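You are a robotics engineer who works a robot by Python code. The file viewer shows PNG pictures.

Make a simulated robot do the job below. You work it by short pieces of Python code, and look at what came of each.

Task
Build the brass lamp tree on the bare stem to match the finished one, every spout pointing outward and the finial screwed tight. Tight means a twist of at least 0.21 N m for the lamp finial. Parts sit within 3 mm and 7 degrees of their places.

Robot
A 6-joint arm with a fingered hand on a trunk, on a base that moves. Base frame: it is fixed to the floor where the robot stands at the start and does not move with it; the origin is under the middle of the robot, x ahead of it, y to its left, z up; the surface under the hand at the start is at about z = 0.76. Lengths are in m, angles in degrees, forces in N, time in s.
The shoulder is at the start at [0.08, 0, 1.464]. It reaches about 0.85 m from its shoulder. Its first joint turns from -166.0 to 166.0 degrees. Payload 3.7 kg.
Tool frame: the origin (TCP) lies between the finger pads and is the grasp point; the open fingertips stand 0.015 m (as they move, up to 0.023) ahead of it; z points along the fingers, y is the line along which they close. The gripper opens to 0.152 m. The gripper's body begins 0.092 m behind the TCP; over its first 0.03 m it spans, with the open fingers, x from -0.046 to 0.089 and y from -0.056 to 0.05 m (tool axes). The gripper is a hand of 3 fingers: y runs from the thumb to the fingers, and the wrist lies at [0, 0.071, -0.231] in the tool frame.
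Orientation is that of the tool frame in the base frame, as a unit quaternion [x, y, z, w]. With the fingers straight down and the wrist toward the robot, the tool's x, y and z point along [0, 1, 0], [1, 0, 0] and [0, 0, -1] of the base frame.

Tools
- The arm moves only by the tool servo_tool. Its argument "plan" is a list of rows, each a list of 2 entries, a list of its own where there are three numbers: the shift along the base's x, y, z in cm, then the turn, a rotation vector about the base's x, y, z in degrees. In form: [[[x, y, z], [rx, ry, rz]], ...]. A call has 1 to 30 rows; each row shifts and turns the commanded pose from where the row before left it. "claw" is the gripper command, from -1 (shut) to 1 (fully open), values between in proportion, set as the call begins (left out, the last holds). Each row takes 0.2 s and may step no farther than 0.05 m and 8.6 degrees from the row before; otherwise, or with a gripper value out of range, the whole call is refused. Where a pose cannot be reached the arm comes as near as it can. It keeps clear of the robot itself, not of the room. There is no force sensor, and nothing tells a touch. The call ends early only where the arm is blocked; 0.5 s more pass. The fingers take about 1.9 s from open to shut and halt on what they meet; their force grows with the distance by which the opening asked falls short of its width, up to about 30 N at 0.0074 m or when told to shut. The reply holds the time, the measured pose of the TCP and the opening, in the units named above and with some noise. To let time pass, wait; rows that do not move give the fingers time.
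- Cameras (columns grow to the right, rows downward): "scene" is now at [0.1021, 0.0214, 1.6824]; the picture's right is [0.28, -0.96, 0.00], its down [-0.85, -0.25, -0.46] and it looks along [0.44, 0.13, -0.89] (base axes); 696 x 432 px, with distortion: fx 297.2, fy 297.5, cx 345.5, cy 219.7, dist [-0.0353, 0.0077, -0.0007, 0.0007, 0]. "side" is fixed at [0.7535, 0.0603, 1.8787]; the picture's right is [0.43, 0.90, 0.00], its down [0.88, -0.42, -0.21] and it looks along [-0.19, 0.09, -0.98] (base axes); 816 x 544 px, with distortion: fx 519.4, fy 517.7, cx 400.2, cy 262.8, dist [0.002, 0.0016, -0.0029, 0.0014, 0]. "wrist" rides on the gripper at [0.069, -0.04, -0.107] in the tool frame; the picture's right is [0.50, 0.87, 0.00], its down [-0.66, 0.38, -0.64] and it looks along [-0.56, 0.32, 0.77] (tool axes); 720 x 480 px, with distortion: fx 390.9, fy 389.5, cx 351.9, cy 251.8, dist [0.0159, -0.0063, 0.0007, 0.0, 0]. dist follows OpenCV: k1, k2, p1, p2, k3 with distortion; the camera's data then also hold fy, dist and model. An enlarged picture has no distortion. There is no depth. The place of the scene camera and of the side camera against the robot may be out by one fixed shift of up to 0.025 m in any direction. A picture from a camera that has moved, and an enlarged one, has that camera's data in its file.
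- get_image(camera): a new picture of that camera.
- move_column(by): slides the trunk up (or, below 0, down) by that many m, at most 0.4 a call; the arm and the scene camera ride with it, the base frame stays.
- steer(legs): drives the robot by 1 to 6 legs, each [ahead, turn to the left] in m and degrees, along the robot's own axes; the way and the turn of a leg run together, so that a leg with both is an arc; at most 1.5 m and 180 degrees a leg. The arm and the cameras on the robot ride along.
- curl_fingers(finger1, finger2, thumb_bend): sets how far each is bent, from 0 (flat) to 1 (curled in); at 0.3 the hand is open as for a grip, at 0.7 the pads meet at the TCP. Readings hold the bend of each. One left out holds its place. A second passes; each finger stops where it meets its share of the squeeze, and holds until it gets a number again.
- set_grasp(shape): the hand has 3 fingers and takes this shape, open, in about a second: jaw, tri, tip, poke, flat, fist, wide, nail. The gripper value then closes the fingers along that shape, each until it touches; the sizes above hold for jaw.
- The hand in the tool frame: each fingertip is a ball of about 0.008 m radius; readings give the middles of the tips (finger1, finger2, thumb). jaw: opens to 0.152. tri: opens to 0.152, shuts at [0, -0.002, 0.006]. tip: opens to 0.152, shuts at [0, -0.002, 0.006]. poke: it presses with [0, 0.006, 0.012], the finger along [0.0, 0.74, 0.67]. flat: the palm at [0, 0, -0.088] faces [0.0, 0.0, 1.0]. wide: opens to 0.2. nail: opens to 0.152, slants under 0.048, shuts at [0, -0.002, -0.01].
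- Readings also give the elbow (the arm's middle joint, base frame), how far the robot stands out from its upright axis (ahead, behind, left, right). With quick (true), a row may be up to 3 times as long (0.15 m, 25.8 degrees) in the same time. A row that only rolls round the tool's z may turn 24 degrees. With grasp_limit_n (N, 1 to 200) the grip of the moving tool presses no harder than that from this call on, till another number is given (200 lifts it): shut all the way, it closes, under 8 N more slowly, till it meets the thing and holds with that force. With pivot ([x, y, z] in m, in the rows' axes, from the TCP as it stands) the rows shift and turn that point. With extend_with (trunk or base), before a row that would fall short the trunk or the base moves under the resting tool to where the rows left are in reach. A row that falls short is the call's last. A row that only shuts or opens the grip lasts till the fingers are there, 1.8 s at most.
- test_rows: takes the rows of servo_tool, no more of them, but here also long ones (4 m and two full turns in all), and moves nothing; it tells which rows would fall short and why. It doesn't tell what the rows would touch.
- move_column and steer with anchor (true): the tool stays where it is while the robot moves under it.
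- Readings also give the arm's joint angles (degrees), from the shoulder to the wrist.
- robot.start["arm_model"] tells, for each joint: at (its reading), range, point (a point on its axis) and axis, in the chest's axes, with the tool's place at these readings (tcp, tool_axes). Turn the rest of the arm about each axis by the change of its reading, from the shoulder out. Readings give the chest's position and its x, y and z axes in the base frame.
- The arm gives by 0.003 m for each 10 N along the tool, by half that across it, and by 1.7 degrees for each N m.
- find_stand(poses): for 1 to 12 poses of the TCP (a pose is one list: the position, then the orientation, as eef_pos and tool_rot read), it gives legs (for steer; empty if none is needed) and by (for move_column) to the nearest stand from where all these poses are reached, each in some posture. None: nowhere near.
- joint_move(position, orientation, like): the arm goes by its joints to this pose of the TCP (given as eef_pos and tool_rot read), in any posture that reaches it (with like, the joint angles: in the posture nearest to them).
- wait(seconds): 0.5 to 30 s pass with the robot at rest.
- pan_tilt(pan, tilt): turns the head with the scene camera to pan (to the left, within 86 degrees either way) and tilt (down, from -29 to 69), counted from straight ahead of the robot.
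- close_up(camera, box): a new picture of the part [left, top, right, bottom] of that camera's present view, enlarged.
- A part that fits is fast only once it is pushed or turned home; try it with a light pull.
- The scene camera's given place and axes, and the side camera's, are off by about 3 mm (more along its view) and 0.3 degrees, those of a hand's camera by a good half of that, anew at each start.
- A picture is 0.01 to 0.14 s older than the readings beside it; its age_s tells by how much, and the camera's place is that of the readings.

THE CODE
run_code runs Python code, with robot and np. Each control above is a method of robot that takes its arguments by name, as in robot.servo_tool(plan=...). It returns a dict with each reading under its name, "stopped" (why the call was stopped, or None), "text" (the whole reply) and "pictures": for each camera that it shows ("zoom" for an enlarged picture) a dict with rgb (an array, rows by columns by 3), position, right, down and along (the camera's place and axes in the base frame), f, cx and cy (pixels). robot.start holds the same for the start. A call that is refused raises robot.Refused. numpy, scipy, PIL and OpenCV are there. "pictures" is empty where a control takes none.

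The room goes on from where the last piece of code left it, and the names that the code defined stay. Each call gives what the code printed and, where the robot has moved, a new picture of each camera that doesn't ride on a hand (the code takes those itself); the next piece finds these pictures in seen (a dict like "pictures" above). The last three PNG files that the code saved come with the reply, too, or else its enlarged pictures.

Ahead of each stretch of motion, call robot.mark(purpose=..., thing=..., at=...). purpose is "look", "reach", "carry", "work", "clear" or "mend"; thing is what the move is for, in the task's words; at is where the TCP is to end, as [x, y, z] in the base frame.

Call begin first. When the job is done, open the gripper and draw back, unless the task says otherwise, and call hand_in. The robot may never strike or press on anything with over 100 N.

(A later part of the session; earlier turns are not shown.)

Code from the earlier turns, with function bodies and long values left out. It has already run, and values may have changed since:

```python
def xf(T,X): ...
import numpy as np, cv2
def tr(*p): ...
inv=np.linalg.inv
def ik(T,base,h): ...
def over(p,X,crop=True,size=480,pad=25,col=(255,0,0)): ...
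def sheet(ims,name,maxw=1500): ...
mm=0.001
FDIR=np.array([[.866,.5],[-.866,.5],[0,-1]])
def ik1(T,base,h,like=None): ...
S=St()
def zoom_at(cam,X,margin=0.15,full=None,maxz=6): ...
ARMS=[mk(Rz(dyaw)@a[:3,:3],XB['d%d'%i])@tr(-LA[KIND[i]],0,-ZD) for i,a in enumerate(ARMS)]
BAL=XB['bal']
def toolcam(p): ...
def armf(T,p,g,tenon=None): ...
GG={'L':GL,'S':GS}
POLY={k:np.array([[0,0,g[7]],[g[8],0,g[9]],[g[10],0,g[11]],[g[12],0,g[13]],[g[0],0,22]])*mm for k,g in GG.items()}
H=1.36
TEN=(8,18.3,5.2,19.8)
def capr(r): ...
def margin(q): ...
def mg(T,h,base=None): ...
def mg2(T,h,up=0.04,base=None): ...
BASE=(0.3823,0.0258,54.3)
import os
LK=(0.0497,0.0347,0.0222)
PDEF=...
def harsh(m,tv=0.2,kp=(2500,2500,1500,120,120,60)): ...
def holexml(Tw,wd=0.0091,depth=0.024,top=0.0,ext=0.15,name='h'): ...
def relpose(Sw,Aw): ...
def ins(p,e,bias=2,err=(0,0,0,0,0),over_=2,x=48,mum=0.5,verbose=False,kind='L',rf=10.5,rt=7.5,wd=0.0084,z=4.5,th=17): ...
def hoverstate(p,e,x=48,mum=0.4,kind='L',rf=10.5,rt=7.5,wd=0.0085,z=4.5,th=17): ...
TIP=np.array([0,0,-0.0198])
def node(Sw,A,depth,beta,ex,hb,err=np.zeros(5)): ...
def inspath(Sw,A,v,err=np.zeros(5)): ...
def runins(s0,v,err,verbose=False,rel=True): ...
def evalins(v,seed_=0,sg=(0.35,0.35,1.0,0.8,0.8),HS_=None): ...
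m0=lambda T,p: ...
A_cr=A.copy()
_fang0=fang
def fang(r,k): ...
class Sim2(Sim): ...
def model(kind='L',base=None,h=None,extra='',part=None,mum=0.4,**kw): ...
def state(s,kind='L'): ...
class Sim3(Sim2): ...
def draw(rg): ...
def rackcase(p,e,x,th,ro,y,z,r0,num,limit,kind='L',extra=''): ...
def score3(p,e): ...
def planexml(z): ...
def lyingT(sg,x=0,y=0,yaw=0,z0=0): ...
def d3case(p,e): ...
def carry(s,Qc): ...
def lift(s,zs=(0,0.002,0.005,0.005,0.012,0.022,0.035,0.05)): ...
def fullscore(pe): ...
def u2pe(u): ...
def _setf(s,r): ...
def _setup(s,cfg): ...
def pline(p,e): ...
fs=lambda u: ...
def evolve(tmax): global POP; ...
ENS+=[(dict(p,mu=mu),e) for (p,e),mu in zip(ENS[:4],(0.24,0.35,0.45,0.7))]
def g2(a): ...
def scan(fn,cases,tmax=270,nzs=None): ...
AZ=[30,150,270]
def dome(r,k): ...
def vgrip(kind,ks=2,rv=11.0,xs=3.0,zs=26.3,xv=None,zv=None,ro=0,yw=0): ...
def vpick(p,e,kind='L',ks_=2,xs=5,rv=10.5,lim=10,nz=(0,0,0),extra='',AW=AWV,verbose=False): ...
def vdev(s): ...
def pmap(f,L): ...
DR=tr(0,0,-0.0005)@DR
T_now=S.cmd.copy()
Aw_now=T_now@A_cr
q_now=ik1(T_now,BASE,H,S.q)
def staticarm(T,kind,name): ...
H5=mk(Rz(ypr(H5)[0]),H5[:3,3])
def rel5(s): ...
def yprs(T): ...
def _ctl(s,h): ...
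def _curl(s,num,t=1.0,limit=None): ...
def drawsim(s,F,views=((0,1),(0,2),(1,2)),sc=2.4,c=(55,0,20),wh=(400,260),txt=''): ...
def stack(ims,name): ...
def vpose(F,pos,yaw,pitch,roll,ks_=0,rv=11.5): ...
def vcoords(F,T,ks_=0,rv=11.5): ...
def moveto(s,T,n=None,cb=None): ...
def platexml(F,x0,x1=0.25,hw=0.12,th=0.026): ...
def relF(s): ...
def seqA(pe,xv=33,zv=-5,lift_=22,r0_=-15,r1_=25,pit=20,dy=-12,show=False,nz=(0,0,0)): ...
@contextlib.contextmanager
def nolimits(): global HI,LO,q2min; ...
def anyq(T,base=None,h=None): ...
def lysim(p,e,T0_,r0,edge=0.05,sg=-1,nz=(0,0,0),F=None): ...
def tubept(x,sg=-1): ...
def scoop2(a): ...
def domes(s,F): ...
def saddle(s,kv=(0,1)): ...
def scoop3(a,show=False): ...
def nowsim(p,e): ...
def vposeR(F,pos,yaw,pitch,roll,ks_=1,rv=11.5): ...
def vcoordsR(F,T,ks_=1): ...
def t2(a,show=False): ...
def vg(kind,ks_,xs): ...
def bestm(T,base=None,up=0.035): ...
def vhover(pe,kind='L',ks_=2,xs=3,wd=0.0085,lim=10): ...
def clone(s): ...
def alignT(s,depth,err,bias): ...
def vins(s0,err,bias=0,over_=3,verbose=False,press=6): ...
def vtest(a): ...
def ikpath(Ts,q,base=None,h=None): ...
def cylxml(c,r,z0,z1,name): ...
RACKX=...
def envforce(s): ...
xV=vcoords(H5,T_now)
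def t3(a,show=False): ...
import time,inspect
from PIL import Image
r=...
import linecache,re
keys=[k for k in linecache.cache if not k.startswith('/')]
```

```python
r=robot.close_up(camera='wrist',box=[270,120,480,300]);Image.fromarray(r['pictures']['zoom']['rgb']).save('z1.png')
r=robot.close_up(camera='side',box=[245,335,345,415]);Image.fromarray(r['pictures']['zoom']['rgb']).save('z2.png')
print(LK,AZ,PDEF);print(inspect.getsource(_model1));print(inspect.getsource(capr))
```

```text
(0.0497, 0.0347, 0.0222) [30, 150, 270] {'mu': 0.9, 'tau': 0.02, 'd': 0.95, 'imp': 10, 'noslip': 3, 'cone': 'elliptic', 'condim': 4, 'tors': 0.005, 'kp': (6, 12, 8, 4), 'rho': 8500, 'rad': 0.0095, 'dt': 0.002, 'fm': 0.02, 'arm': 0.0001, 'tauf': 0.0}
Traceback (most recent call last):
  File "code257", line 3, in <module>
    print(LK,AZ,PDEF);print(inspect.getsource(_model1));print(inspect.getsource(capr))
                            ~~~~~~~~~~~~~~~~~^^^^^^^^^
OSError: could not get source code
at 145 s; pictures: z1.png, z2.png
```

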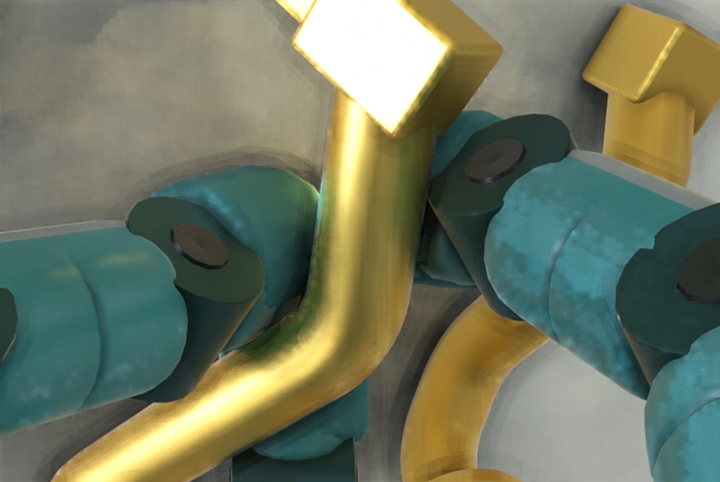

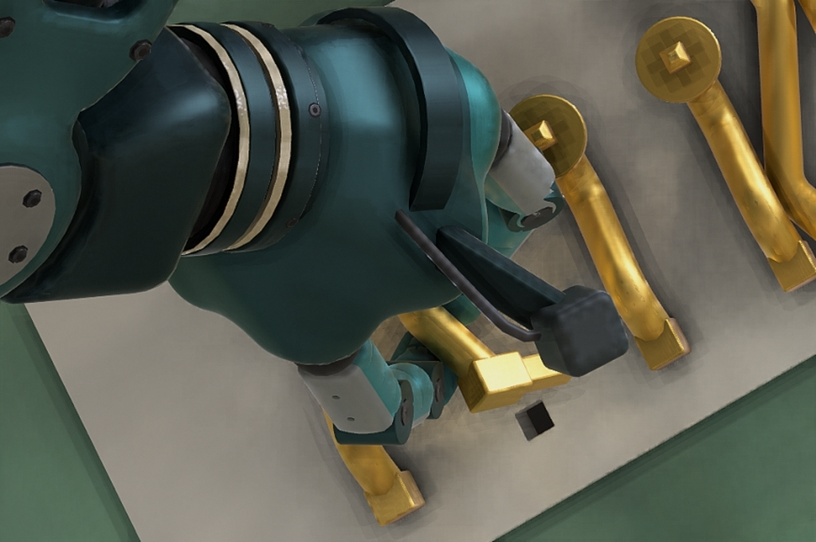

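```python
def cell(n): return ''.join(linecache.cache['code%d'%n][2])
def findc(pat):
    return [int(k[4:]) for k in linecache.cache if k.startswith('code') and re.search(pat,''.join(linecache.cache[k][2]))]
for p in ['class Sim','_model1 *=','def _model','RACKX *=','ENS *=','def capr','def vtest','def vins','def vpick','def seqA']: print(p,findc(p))
n=findc('class Sim3')[0];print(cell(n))
```

```text
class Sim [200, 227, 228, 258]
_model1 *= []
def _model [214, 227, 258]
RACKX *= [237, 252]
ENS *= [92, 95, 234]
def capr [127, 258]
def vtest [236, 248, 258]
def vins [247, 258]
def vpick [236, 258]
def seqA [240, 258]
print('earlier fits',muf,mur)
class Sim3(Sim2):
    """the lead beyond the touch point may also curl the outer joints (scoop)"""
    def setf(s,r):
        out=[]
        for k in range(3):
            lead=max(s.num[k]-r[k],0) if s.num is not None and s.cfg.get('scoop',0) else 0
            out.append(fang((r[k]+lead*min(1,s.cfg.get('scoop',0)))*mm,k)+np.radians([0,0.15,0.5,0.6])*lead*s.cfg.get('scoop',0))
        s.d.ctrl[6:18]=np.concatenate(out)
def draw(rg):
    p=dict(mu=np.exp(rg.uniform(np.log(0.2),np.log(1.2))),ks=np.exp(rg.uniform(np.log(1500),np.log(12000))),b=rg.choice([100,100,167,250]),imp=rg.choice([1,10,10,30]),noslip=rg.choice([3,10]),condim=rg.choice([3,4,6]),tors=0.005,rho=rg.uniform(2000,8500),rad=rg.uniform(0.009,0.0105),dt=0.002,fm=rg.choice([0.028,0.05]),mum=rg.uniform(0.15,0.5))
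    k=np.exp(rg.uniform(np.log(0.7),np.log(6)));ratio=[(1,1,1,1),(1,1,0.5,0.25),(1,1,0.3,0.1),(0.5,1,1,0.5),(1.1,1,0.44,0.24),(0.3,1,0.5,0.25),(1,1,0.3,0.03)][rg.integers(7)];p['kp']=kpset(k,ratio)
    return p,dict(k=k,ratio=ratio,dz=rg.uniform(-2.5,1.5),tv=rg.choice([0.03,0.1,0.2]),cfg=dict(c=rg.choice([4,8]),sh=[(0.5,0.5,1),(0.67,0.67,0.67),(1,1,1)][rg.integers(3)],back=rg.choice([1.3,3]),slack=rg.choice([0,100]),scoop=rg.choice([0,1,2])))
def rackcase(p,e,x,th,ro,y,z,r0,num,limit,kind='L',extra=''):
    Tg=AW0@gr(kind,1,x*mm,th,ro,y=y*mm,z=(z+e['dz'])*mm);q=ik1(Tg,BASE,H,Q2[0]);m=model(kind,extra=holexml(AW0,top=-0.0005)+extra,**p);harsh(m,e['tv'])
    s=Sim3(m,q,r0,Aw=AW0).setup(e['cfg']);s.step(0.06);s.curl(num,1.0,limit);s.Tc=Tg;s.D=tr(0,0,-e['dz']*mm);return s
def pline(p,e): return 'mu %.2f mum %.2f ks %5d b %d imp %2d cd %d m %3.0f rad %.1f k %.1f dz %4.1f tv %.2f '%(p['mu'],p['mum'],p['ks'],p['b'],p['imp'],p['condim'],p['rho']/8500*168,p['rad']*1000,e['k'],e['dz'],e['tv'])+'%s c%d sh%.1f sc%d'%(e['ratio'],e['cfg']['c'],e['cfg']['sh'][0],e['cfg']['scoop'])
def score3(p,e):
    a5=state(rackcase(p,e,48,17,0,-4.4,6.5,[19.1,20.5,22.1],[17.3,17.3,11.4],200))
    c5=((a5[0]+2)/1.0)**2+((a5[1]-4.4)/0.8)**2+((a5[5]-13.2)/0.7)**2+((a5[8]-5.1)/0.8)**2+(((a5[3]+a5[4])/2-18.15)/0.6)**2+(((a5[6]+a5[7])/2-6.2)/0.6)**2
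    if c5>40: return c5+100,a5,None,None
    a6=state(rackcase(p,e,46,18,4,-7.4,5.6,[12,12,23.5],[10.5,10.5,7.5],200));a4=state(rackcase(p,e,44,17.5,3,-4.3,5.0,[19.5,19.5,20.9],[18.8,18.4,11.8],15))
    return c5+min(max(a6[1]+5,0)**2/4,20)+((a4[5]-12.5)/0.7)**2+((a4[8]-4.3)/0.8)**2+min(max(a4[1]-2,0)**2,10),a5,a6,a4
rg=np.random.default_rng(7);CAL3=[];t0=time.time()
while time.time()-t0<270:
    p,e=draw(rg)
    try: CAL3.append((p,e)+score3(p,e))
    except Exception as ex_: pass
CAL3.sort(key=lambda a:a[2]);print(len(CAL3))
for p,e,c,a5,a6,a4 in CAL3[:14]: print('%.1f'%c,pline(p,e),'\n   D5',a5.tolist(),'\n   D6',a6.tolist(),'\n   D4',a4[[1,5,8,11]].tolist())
at 145 s; pictures: none, as the robot has not moved
```

```python
s=nowsim(*ENS[1]);I=[drawsim(s,H5,c=(50,0,25),txt='now %s'%relF(s))];print(relF(s),yprs(inv(H5)@Aw_now),saddle(s,(1,2)),domes(s,H5).round(1));stack(I,'b.png')
t0=time.time();print(t3((ENS[1],(10,0,24,0,0,35,30,24,0,15,0),0),True),time.time()-t0)
print(os.cpu_count());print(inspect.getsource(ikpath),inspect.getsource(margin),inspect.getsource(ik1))
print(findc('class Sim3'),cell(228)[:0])
print(vg('L',0,3)[1],vcoords(np.eye(4),vg('L',0,3)[0]))
```

```text
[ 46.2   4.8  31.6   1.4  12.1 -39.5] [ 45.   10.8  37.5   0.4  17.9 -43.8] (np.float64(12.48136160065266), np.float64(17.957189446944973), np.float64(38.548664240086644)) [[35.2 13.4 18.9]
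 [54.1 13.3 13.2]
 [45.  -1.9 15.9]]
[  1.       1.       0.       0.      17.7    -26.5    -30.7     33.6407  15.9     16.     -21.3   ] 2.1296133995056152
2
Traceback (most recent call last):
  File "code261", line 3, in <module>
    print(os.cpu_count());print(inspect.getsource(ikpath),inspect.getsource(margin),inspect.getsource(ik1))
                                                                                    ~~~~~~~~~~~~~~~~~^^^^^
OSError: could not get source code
at 145 s; pictures: b.png, a.png
```

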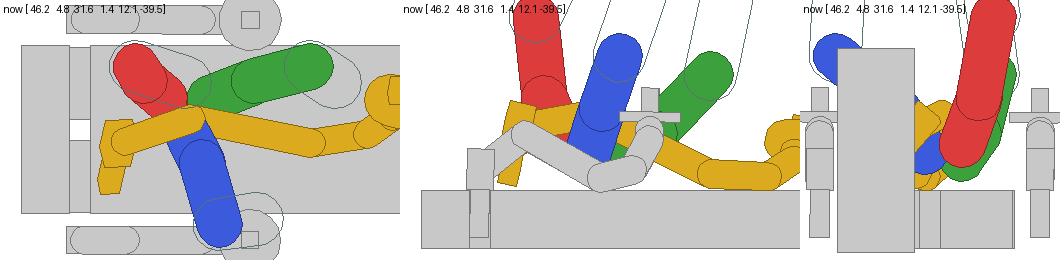

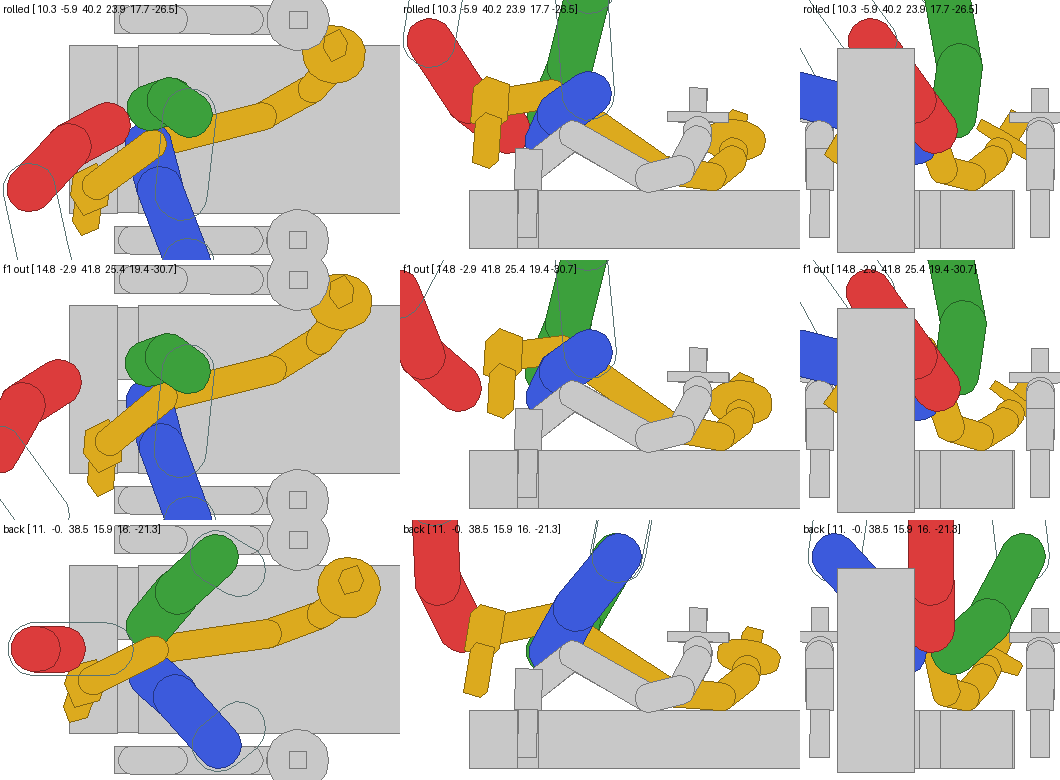

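```python
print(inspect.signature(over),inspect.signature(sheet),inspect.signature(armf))
w=toolcam(robot.get_image(camera='wrist')['pictures']['wrist'])
As=s.A() if False else nowsim(*ENS[1]).A()
zs=zoom_at('side',xf(Aw_now,[[-0.02,0,0],[0.13,0,0.03]]))
ims=[]
for A_ in (A_cr,As):
    ims.append(over(w,armf(A_,w,GG['L'],TEN)[0],crop=False,size=700))
for A_ in (A_cr,As):
    ims.append(over(zs,armf(inv(DR)@T_now@A_,zs,GG['L'],TEN)[0],crop=False,size=700))
sheet(ims,'a.png')
print(S.rt,POLY['L']*1000,POLY['S']*1000)
```

```text
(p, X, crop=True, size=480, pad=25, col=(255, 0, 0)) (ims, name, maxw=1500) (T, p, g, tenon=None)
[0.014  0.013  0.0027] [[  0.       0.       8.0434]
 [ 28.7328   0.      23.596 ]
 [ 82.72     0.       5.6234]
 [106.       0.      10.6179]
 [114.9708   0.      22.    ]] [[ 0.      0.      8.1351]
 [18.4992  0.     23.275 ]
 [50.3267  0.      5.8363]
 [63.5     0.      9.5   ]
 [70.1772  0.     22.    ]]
at 145 s; pictures: none, as the robot has not moved
```

View a.png

```text
The path a.png is not an absolute path, it should start with `/`. Maybe you meant /a.png?
```

```python
print(os.getcwd());sheet(ims,'c.png');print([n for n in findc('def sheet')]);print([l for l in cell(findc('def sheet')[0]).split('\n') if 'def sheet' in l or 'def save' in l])
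```

```text
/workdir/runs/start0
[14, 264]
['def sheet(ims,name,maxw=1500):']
at 145 s; pictures: none, as the robot has not moved
```

```python
print(os.path.getmtime('a.png')-time.time(),os.path.getmtime('c.png')-time.time(),sheet,[type(i) for i in ims],[i.shape for i in ims])
sheet(ims,'ov1.png');print(os.path.getmtime('ov1.png')-time.time())
```

```text
-21.65281391143799 -12.492826223373413 <function sheet at 0x7f8ff1419300> [<class 'numpy.ndarray'>, <class 'numpy.ndarray'>, <class 'numpy.ndarray'>, <class 'numpy.ndarray'>] [(700, 1050, 3), (700, 1050, 3), (697, 1050, 3), (697, 1050, 3)]
-0.007141590118408203
at 145 s; pictures: none, as the robot has not moved
```

View /workdir/runs/start0/ov1.png

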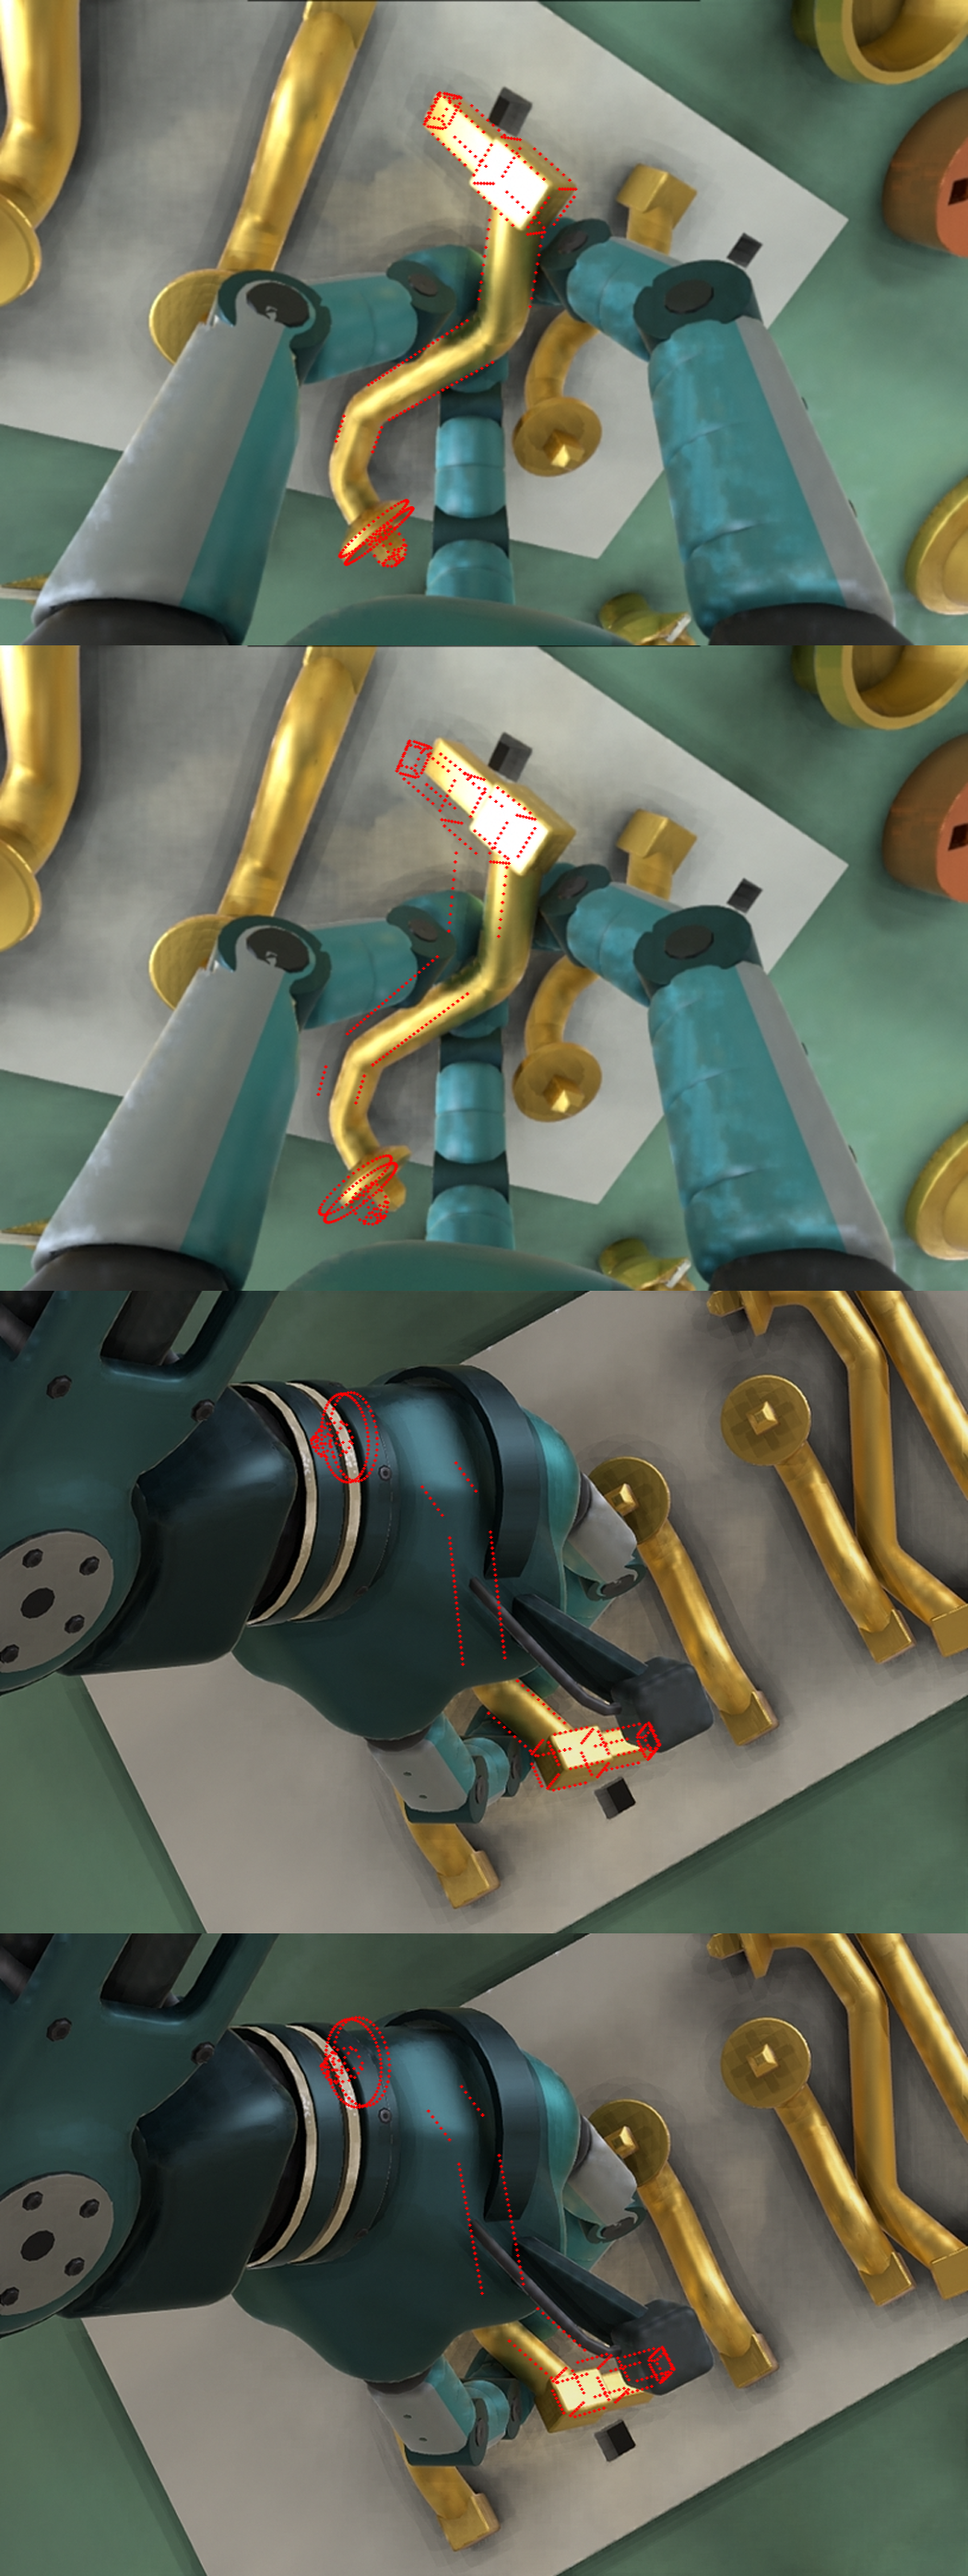

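```python
print({k:v for k,v in vars(S).items() if k not in('w','zz','ims','sd')})
for i in (0,1,2,5):
    s=nowsim(*ENS[i]);t=s.tips();print(pline(*ENS[i]));print((t[:,:2]*FDIR).sum(1).round(1),t[:,2].round(1),s.r.round(1),s.fn().round(1),relF(s))
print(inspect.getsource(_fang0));print([np.degrees(fang(r*mm,0)).round(1).tolist() for r in(84,48,30,20,12,7.5,2.7)])
```

```text
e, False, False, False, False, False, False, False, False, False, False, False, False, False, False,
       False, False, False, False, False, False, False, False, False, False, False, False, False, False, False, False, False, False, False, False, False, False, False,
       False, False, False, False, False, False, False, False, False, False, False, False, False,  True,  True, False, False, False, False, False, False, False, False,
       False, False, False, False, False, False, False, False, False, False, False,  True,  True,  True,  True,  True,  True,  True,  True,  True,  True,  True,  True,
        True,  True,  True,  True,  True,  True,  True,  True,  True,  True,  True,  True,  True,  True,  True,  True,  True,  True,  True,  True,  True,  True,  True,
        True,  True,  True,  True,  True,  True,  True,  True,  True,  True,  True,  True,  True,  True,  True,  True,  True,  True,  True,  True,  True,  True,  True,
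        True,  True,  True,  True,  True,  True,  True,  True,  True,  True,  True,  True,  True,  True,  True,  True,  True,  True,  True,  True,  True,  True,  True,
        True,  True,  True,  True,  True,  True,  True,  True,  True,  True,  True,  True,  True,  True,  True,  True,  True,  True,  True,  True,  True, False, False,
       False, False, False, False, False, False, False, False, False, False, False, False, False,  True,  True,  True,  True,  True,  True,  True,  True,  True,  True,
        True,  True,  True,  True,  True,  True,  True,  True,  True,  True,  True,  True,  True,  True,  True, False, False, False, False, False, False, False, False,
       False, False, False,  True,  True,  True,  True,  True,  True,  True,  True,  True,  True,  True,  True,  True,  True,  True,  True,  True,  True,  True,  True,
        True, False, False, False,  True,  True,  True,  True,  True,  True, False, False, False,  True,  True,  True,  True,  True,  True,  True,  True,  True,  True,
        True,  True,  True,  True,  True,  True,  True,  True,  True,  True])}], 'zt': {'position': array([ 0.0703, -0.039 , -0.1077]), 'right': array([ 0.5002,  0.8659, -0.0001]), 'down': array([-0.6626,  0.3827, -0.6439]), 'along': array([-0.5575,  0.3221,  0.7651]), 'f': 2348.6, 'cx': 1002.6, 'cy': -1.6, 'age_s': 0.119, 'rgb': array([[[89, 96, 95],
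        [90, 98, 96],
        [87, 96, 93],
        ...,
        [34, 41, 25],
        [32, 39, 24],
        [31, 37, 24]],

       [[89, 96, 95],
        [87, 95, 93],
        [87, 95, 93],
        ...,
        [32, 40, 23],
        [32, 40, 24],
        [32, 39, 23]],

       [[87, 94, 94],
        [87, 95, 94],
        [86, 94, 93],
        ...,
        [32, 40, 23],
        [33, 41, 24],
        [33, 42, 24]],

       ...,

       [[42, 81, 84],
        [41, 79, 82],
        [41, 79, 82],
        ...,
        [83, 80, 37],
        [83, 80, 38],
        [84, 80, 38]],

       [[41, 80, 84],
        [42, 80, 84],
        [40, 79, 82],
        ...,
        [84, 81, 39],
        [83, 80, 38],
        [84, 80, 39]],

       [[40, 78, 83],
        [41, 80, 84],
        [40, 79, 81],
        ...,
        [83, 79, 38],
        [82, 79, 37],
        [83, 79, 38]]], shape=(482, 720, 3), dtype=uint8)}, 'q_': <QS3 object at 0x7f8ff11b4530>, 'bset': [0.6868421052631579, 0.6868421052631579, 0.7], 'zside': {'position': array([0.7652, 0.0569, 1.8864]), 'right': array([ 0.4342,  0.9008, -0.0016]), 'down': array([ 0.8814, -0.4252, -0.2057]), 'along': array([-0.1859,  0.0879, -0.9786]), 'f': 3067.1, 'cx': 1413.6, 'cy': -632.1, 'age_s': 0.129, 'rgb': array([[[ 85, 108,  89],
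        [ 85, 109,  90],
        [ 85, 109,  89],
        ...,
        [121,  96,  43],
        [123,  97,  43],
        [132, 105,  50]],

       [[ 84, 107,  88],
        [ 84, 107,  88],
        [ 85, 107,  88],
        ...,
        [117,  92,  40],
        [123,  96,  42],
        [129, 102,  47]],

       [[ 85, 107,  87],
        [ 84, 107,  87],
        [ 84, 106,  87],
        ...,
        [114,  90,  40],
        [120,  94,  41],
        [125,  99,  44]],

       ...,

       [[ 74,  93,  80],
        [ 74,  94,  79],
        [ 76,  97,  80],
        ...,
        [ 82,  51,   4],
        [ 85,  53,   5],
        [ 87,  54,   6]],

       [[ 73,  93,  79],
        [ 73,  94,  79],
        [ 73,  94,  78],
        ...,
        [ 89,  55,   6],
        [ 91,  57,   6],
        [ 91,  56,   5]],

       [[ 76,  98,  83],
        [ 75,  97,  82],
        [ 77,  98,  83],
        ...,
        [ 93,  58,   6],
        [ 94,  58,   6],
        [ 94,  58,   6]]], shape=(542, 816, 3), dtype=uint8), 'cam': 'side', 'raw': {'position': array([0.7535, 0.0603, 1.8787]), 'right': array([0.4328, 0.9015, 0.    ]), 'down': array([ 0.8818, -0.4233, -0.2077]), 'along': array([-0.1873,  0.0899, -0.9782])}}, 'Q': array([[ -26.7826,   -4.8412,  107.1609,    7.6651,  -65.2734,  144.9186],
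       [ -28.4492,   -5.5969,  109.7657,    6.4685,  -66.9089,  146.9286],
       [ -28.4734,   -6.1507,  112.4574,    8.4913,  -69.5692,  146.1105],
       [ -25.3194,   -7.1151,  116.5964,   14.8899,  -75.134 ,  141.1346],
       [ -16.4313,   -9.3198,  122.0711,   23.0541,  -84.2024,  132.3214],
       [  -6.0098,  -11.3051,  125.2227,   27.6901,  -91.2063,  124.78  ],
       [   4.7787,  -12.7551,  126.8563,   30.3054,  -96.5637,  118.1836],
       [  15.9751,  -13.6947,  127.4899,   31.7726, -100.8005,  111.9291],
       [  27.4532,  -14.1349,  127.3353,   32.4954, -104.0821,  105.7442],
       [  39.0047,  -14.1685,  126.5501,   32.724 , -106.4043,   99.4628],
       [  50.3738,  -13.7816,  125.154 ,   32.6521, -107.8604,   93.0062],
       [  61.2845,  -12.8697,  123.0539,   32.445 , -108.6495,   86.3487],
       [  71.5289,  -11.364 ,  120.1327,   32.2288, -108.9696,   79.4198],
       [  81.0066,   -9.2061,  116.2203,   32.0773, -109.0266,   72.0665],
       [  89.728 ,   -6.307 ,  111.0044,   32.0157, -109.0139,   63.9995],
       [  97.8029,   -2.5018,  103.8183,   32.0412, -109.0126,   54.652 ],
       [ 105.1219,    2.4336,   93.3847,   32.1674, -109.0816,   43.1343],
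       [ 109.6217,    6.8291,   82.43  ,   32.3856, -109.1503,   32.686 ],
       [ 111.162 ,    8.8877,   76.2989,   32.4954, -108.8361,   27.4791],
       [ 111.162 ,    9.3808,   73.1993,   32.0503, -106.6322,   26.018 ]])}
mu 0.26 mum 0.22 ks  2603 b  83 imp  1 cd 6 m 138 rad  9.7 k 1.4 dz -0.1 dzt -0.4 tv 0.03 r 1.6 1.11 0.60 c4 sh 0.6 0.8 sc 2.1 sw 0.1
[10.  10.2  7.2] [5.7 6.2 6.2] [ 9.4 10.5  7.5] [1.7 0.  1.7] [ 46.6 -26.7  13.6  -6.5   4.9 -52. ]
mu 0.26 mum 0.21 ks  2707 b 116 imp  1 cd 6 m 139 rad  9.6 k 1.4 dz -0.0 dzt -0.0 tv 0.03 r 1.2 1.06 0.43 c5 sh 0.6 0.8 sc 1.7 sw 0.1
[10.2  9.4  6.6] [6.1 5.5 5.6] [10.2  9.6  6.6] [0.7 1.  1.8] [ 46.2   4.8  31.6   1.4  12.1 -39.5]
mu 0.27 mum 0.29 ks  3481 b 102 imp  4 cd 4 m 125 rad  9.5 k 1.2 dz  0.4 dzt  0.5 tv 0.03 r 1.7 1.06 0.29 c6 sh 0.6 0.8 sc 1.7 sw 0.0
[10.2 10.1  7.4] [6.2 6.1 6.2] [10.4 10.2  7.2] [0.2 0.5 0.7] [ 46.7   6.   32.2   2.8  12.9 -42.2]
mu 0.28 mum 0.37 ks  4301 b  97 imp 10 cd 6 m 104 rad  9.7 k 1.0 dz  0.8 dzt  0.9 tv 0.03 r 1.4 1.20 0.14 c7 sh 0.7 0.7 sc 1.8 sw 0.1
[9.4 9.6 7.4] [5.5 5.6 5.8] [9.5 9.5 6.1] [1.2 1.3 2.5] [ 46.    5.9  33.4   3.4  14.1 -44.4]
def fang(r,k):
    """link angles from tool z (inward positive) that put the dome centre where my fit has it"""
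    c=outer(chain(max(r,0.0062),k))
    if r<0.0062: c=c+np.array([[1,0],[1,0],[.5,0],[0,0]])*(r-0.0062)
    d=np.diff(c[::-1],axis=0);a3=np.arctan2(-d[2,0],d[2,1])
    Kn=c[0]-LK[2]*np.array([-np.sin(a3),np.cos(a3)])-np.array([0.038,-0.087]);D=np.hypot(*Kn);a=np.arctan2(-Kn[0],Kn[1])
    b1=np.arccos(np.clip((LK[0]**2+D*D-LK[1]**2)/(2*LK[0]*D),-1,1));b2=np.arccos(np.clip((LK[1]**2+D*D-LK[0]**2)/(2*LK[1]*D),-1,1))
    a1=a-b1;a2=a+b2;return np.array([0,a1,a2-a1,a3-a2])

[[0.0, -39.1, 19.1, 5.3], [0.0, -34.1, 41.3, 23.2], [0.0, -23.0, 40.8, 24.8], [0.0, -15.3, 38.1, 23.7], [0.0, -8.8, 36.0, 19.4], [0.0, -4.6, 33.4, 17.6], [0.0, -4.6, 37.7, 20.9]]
at 145 s; pictures: none, as the robot has not moved
```

```python
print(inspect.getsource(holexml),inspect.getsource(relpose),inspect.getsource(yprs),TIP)
def nowsim(p,e,th=-2,f=10.5,dT_=(0,0,0)):
    m=model('L',extra=RACKX,**p);harsh(m,e['tv']);s=Sim3(m,q_now,[13.5,13.5,2.7],Aw=tr(0,0,0.0003)@Aw_now).setup(e['cfg']);s.Tc=T_now;s.F=H5;s.kind='L';s.curl([f,f,th],0.5,200);return s
print(yprs(inv(H5)@Aw_now),xf(inv(H5)@Aw_now,TIP)*1000)
for th in (2.7,0,-3):
  for i in (0,1,2,5):
    s=nowsim(*ENS[i],th=th);t=s.tips();print(th,(t[:,:2]*FDIR).sum(1).round(1),t[:,2].round(1),s.r.round(1),s.fn().round(1),relF(s))
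```

```text
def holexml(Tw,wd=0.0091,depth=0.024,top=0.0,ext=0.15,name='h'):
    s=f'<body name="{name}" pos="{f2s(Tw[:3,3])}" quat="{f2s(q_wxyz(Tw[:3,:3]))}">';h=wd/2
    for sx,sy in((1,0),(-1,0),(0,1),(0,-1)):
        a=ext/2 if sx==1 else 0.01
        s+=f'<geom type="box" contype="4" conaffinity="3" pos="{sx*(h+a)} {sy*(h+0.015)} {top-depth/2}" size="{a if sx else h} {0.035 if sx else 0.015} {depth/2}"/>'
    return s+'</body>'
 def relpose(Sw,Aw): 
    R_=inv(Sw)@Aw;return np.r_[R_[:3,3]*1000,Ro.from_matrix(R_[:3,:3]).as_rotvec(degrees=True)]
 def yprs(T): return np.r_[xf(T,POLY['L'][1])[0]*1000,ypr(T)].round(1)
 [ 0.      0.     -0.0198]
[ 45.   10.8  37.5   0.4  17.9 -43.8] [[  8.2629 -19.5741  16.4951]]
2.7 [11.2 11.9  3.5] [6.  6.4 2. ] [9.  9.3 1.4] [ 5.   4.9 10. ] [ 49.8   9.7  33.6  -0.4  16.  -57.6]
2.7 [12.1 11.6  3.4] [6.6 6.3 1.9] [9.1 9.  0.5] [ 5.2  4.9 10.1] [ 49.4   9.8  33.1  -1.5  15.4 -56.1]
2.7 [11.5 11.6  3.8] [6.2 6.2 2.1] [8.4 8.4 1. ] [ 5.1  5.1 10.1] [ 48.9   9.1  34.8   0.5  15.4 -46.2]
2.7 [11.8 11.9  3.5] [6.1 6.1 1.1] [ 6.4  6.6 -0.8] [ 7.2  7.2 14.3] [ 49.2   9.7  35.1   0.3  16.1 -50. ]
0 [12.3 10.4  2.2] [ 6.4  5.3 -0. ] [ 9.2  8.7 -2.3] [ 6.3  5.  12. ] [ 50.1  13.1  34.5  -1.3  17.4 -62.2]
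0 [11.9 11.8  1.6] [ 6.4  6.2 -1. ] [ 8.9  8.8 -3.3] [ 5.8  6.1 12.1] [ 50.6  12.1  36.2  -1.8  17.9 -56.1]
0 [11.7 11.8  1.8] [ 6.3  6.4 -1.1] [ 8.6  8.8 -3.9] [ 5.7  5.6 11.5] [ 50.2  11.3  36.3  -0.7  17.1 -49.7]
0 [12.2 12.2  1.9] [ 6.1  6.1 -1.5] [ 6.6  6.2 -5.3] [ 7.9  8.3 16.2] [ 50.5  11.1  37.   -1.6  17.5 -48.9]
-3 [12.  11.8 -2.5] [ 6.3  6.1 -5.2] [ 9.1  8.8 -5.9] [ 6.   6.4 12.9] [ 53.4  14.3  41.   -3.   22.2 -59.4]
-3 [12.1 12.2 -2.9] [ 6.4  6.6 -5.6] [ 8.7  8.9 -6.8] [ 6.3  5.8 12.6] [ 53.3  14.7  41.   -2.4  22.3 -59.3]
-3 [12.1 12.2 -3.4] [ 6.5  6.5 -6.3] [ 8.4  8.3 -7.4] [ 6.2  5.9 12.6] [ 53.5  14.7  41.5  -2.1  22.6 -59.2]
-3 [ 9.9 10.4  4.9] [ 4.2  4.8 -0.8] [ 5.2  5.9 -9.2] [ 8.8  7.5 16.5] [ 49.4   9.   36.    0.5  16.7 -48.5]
at 145 s; pictures: none, as the robot has not moved
```

```python
def nowsim(p,e,th=2.7,f=10.5):
    m=model('L',extra=RACKX,**p);harsh(m,e['tv']);s=Sim3(m,q_now,[13.5,13.5,2.7],Aw=tr(0,0,0.0003)@Aw_now).setup(e['cfg']);s.Tc=T_now;s.F=H5;s.kind='L';s.curl([f,f,th],0.4,200);return s
def floorT(F,xy,yaw,pitch,roll,r=(10.5,10.5,10.5),gap=1.5,ks_=0,rad=10.0):
    T=vpose(F,[xy[0],xy[1],20],yaw,pitch,roll,ks_);z=min(xf(inv(F)@T,dome(r[k],k))[0,2] for k in range(3))*1000
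    return vpose(F,[xy[0],xy[1],20+rad+gap-z],yaw,pitch,roll,ks_)
def tipF(s): return xf(inv(s.F)@s.bT('part'),TIP)[0]*1000
def aim(s,tx,ty,n=None,cb=None,nz=(0,0)):
    t=tipF(s);moveto(s,tr(*(s.F[:3,:3]@np.array([tx-t[0]+nz[0],ty-t[1]+nz[1],0])*mm))@s.Tc,n,cb)
def h1(a,show=False):
    pe,(yw,p1,r1),nz=a;s=nowsim(*pe);I=[];rec=lambda t:I.append(drawsim(s,H5,c=(40,0,25),txt=t+' %s'%relF(s))) if show else None
    Fm=[0];cb=lambda i,s:Fm.append(envforce(s))
    moveto(s,floorT(H5,(36,8),yw,p1,r1),8,cb);rec('rolled');a0=relF(s)
    s.curl([10.5,10.5,10.5],0.6,10);rec('relaxed');aim(s,0,0,4,cb);rec('aimed');r=relF(s)
    if show: stack(I,'a.png')
    ok=r[2]>22
    return np.r_[ok,ok and abs(r[5])<35,ok and abs(r[5])<25,max(Fm)<0.3,a0[5],r[3:],tipF(s)]
E8=ENS[:8]
def scan(fn,cases,tmax=265,E=None):
    E=E or ENS;t0=time.time();nz=np.random.default_rng(0).normal(0,0.5,len(E))
    for c in cases:
        if time.time()-t0>tmax: print('time');break
        r=np.array(pmap(fn,[(pe,c,n_) for pe,n_ in zip(E,nz)]));ok=r[:,0]>0
        print(c,'ok',r[:,:4].sum(0).astype(int).tolist(),'med',np.nanmedian(r[ok,4:],0).round(1).tolist() if ok.any() else '')
scan(h1,[(yw,p1,r1) for yw in(-45,-30,-15) for p1 in(0,18,35) for r1 in(10,22,34)],E=E8);h1((ENS[1],(-30,18,22),0),True)
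```

```text
(-45, 0, 10) ok [7, 3, 3, 3] med [-22.3, -19.5, 10.8, -42.7, -4.8, -3.4, 2.8]
(-45, 0, 22) ok [7, 4, 4, 0] med [-11.6, -16.2, 13.2, -1.8, -4.9, 7.5, 0.8]
(-45, 0, 34) ok [8, 6, 6, 0] med [-7.0, -15.2, 13.3, 3.2, -9.9, 10.5, 0.7]
(-45, 18, 10) ok [6, 2, 1, 3] med [-26.4, -15.5, 11.0, -38.2, -3.8, -2.9, 1.3]
(-45, 18, 22) ok [8, 7, 7, 0] med [-18.4, -10.0, 12.5, -19.0, -3.3, -4.9, 0.5]
(-45, 18, 34) ok [8, 8, 7, 0] med [-15.2, -5.6, 12.8, -19.5, 13.3, -11.2, 1.2]
(-45, 35, 10) ok [7, 0, 0, 0] med [-27.9, -9.7, 9.7, -45.7, -3.2, -8.4, 2.1]
(-45, 35, 22) ok [8, 3, 0, 0] med [-23.6, -2.3, 10.2, -41.8, 2.1, -25.1, 2.2]
(-45, 35, 34) ok [8, 3, 2, 0] med [3.0, 15.8, 13.4, 37.1, 7.8, -20.2, 7.2]
Traceback (most recent call last):
  File "code269", line 24, in <module>
    scan(h1,[(yw,p1,r1) for yw in(-45,-30,-15) for p1 in(0,18,35) for r1 in(10,22,34)],E=E8);h1((ENS[1],(-30,18,22),0),True)
    ~~~~^^^^^^^^^^^^^^^^^^^^^^^^^^^^^^^^^^^^^^^^^^^^^^^^^^^^^^^^^^^^^^^^^^^^^^^^^^^^^^^^^^^^
  File "code269", line 22, in scan
    r=np.array(pmap(fn,[(pe,c,n_) for pe,n_ in zip(E,nz)]));ok=r[:,0]>0
               ~~~~^^^^^^^^^^^^^^^^^^^^^^^^^^^^^^^^^^^^^^^
  File "code237", line 10, in pmap
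    if isinstance(r1,str): raise RuntimeError(r1)
                           ^^^^^^^^^^^^^^^^^^^^^^
RuntimeError: RuntimeError('out of reach 0.611')
at 145 s; pictures: none, as the robot has not moved
```

```python
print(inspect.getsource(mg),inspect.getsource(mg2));print(q_now.round(1),H,BASE)
for h_ in (1.46,1.40,1.34):
  print('h',h_)
  for yw in(-60,-45,-30,-15,0):
    row=[]
    for p1 in(0,15,30):
        for r1 in(0,15,30):
            T=floorT(H5,(36,8),yw,p1,r1)
            try:
                Q_=[q for q in ik(T,BASE,h_)[0] if q[4]<0];q=min(Q_,key=lambda q:np.abs(q-q_now).sum());row.append('%4.0f'%margin(q))
            except Exception as ex_: row.append('   -')
        row.append('|')
    print('%4d'%yw,''.join(row))
h1((ENS[1],(-45,12,18),0),True)
```

```text
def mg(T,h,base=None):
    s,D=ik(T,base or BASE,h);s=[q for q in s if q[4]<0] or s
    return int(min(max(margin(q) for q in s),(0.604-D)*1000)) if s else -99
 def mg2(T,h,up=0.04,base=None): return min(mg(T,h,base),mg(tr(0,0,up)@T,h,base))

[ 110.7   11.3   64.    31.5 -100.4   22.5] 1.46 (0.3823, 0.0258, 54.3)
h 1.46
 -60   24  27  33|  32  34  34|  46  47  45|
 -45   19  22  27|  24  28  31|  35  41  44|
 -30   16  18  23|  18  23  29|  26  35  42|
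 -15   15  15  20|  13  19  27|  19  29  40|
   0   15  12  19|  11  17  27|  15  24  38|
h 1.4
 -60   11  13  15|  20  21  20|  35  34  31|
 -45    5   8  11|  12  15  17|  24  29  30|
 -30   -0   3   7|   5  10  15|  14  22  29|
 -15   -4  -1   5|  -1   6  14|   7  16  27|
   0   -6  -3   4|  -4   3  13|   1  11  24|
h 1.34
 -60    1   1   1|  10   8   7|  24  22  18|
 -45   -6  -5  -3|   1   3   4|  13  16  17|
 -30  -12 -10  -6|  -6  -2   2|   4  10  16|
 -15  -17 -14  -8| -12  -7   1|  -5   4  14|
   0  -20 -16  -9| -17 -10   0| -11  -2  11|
at 145 s; pictures: a.png
```

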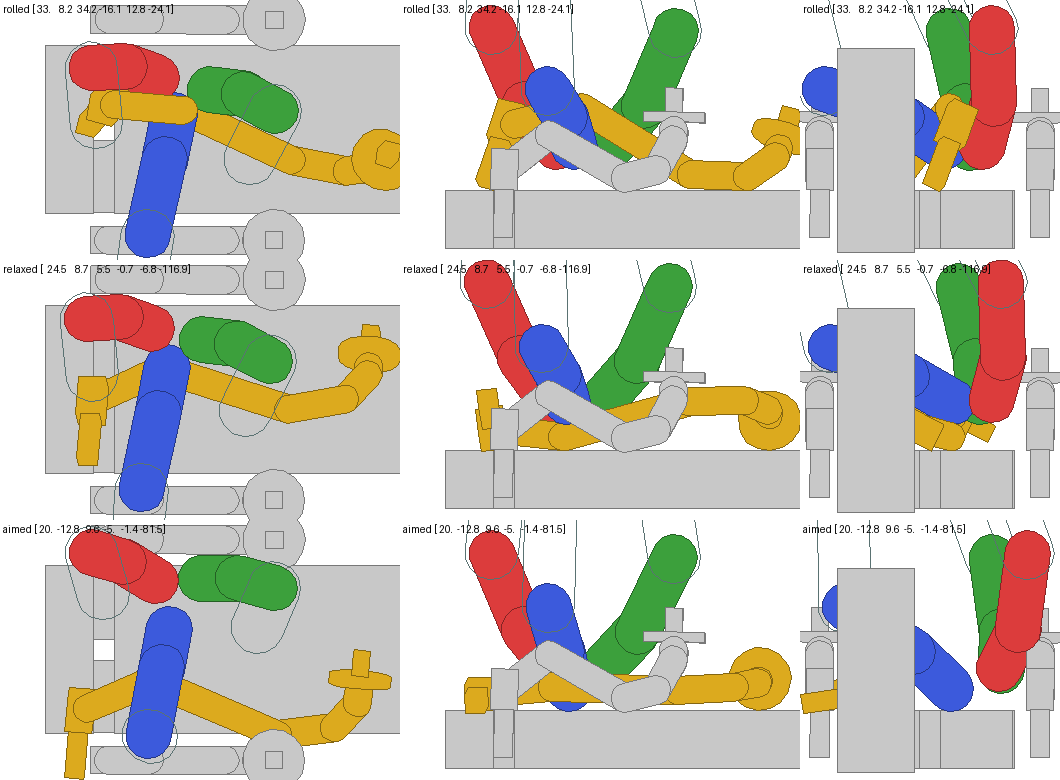

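```python
s=nowsim(*ENS[1]);moveto(s,floorT(H5,(36,8),-45,12,18),8);s.num=np.array([10.5]*3);s.limit=10;I=[]
for i in range(12):
    t=s.tips();print(i,(t[:,:2]*FDIR).sum(1).round(1),t[:,2].round(1),s.r.round(1),s.fn().round(1),relF(s))
    if i in(0,3,5,7): I.append(drawsim(s,H5,c=(30,5,20),sc=4))
    s.step(0.04)
stack(I,'a.png');print([ (dome(r,2)*1000).round(1) for r in(2.7,7.5,10.5,13,20)])
```

```text
0 [11.4 11.8  3.3] [6.2 6.4 1.8] [9.1 9.  0.5] [4.5 5.1 9.8] [ 33.    8.2  34.2 -16.1  12.8 -24.1]
1 [11.8 10.   1.7] [ 6.4  5.6 -1.7] [9.1 9.  0.5] [ 7.7  3.5 12.8] [ 29.6   6.5  42.3 -11.2  18.  -29.7]
2 [12.6  9.6  0.1] [ 6.8  5.6 -3.8] [9.1 9.  0.5] [ 5.9  5.2 10.3] [ 31.3   9.5  43.6  -9.4  22.7 -46.3]
3 [11.9 10.9 -0.9] [ 6.5  6.1 -4.5] [9.1 9.  0.5] [ 4.7  5.4 10.4] [ 32.1   9.2  42.9  -7.   23.7 -58.4]
4 [11.7 11.6 -1.1] [ 6.4  6.4 -4.6] [9.1 9.  0.5] [ 4.8  5.5 10.9] [ 33.8   7.8  42.8  -5.7  23.3 -56.5]
5 [11.7 11.7 -1.2] [ 6.4  6.4 -4.7] [9.1 9.  0.5] [ 4.9  5.4 10.7] [ 34.4   7.7  42.6  -5.9  23.  -55.2]
6 [11.7 11.8 -1.2] [ 6.4  6.4 -4.7] [9.1 9.  0.5] [ 4.9  5.3 10.6] [ 34.5   7.7  42.6  -6.   23.  -54.9]
7 [11.7 11.8 -1.2] [ 6.4  6.4 -4.7] [9.1 9.  0.5] [ 4.9  5.3 10.7] [ 34.5   7.7  42.6  -6.   23.  -54.9]
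8 [11.7 11.8 -1.2] [ 6.4  6.4 -4.7] [9.1 9.  0.5] [ 4.9  5.3 10.7] [ 34.5   7.7  42.6  -5.9  22.9 -54.9]
9 [11.7 11.8 -1.2] [ 6.4  6.4 -4.7] [9.1 9.  0.5] [ 4.9  5.3 10.7] [ 34.5   7.7  42.6  -5.9  22.9 -54.9]
10 [11.7 11.8 -1.2] [ 6.4  6.4 -4.7] [9.1 9.  0.5] [ 4.9  5.3 10.7] [ 34.5   7.7  42.6  -5.9  22.9 -54.9]
11 [11.7 11.8 -1.2] [ 6.4  6.4 -4.7] [9.1 9.  0.5] [ 4.9  5.3 10.7] [ 34.5   7.7  42.6  -5.9  22.9 -54.9]
[array([ 0. , -4.8,  7.8]), array([ 0. , -9.8,  7.6]), array([  0. , -12.8,   7.6]), array([  0. , -15.3,   7.6]), array([  0. , -22.3,   7.6])]
at 145 s; pictures: a.png
```

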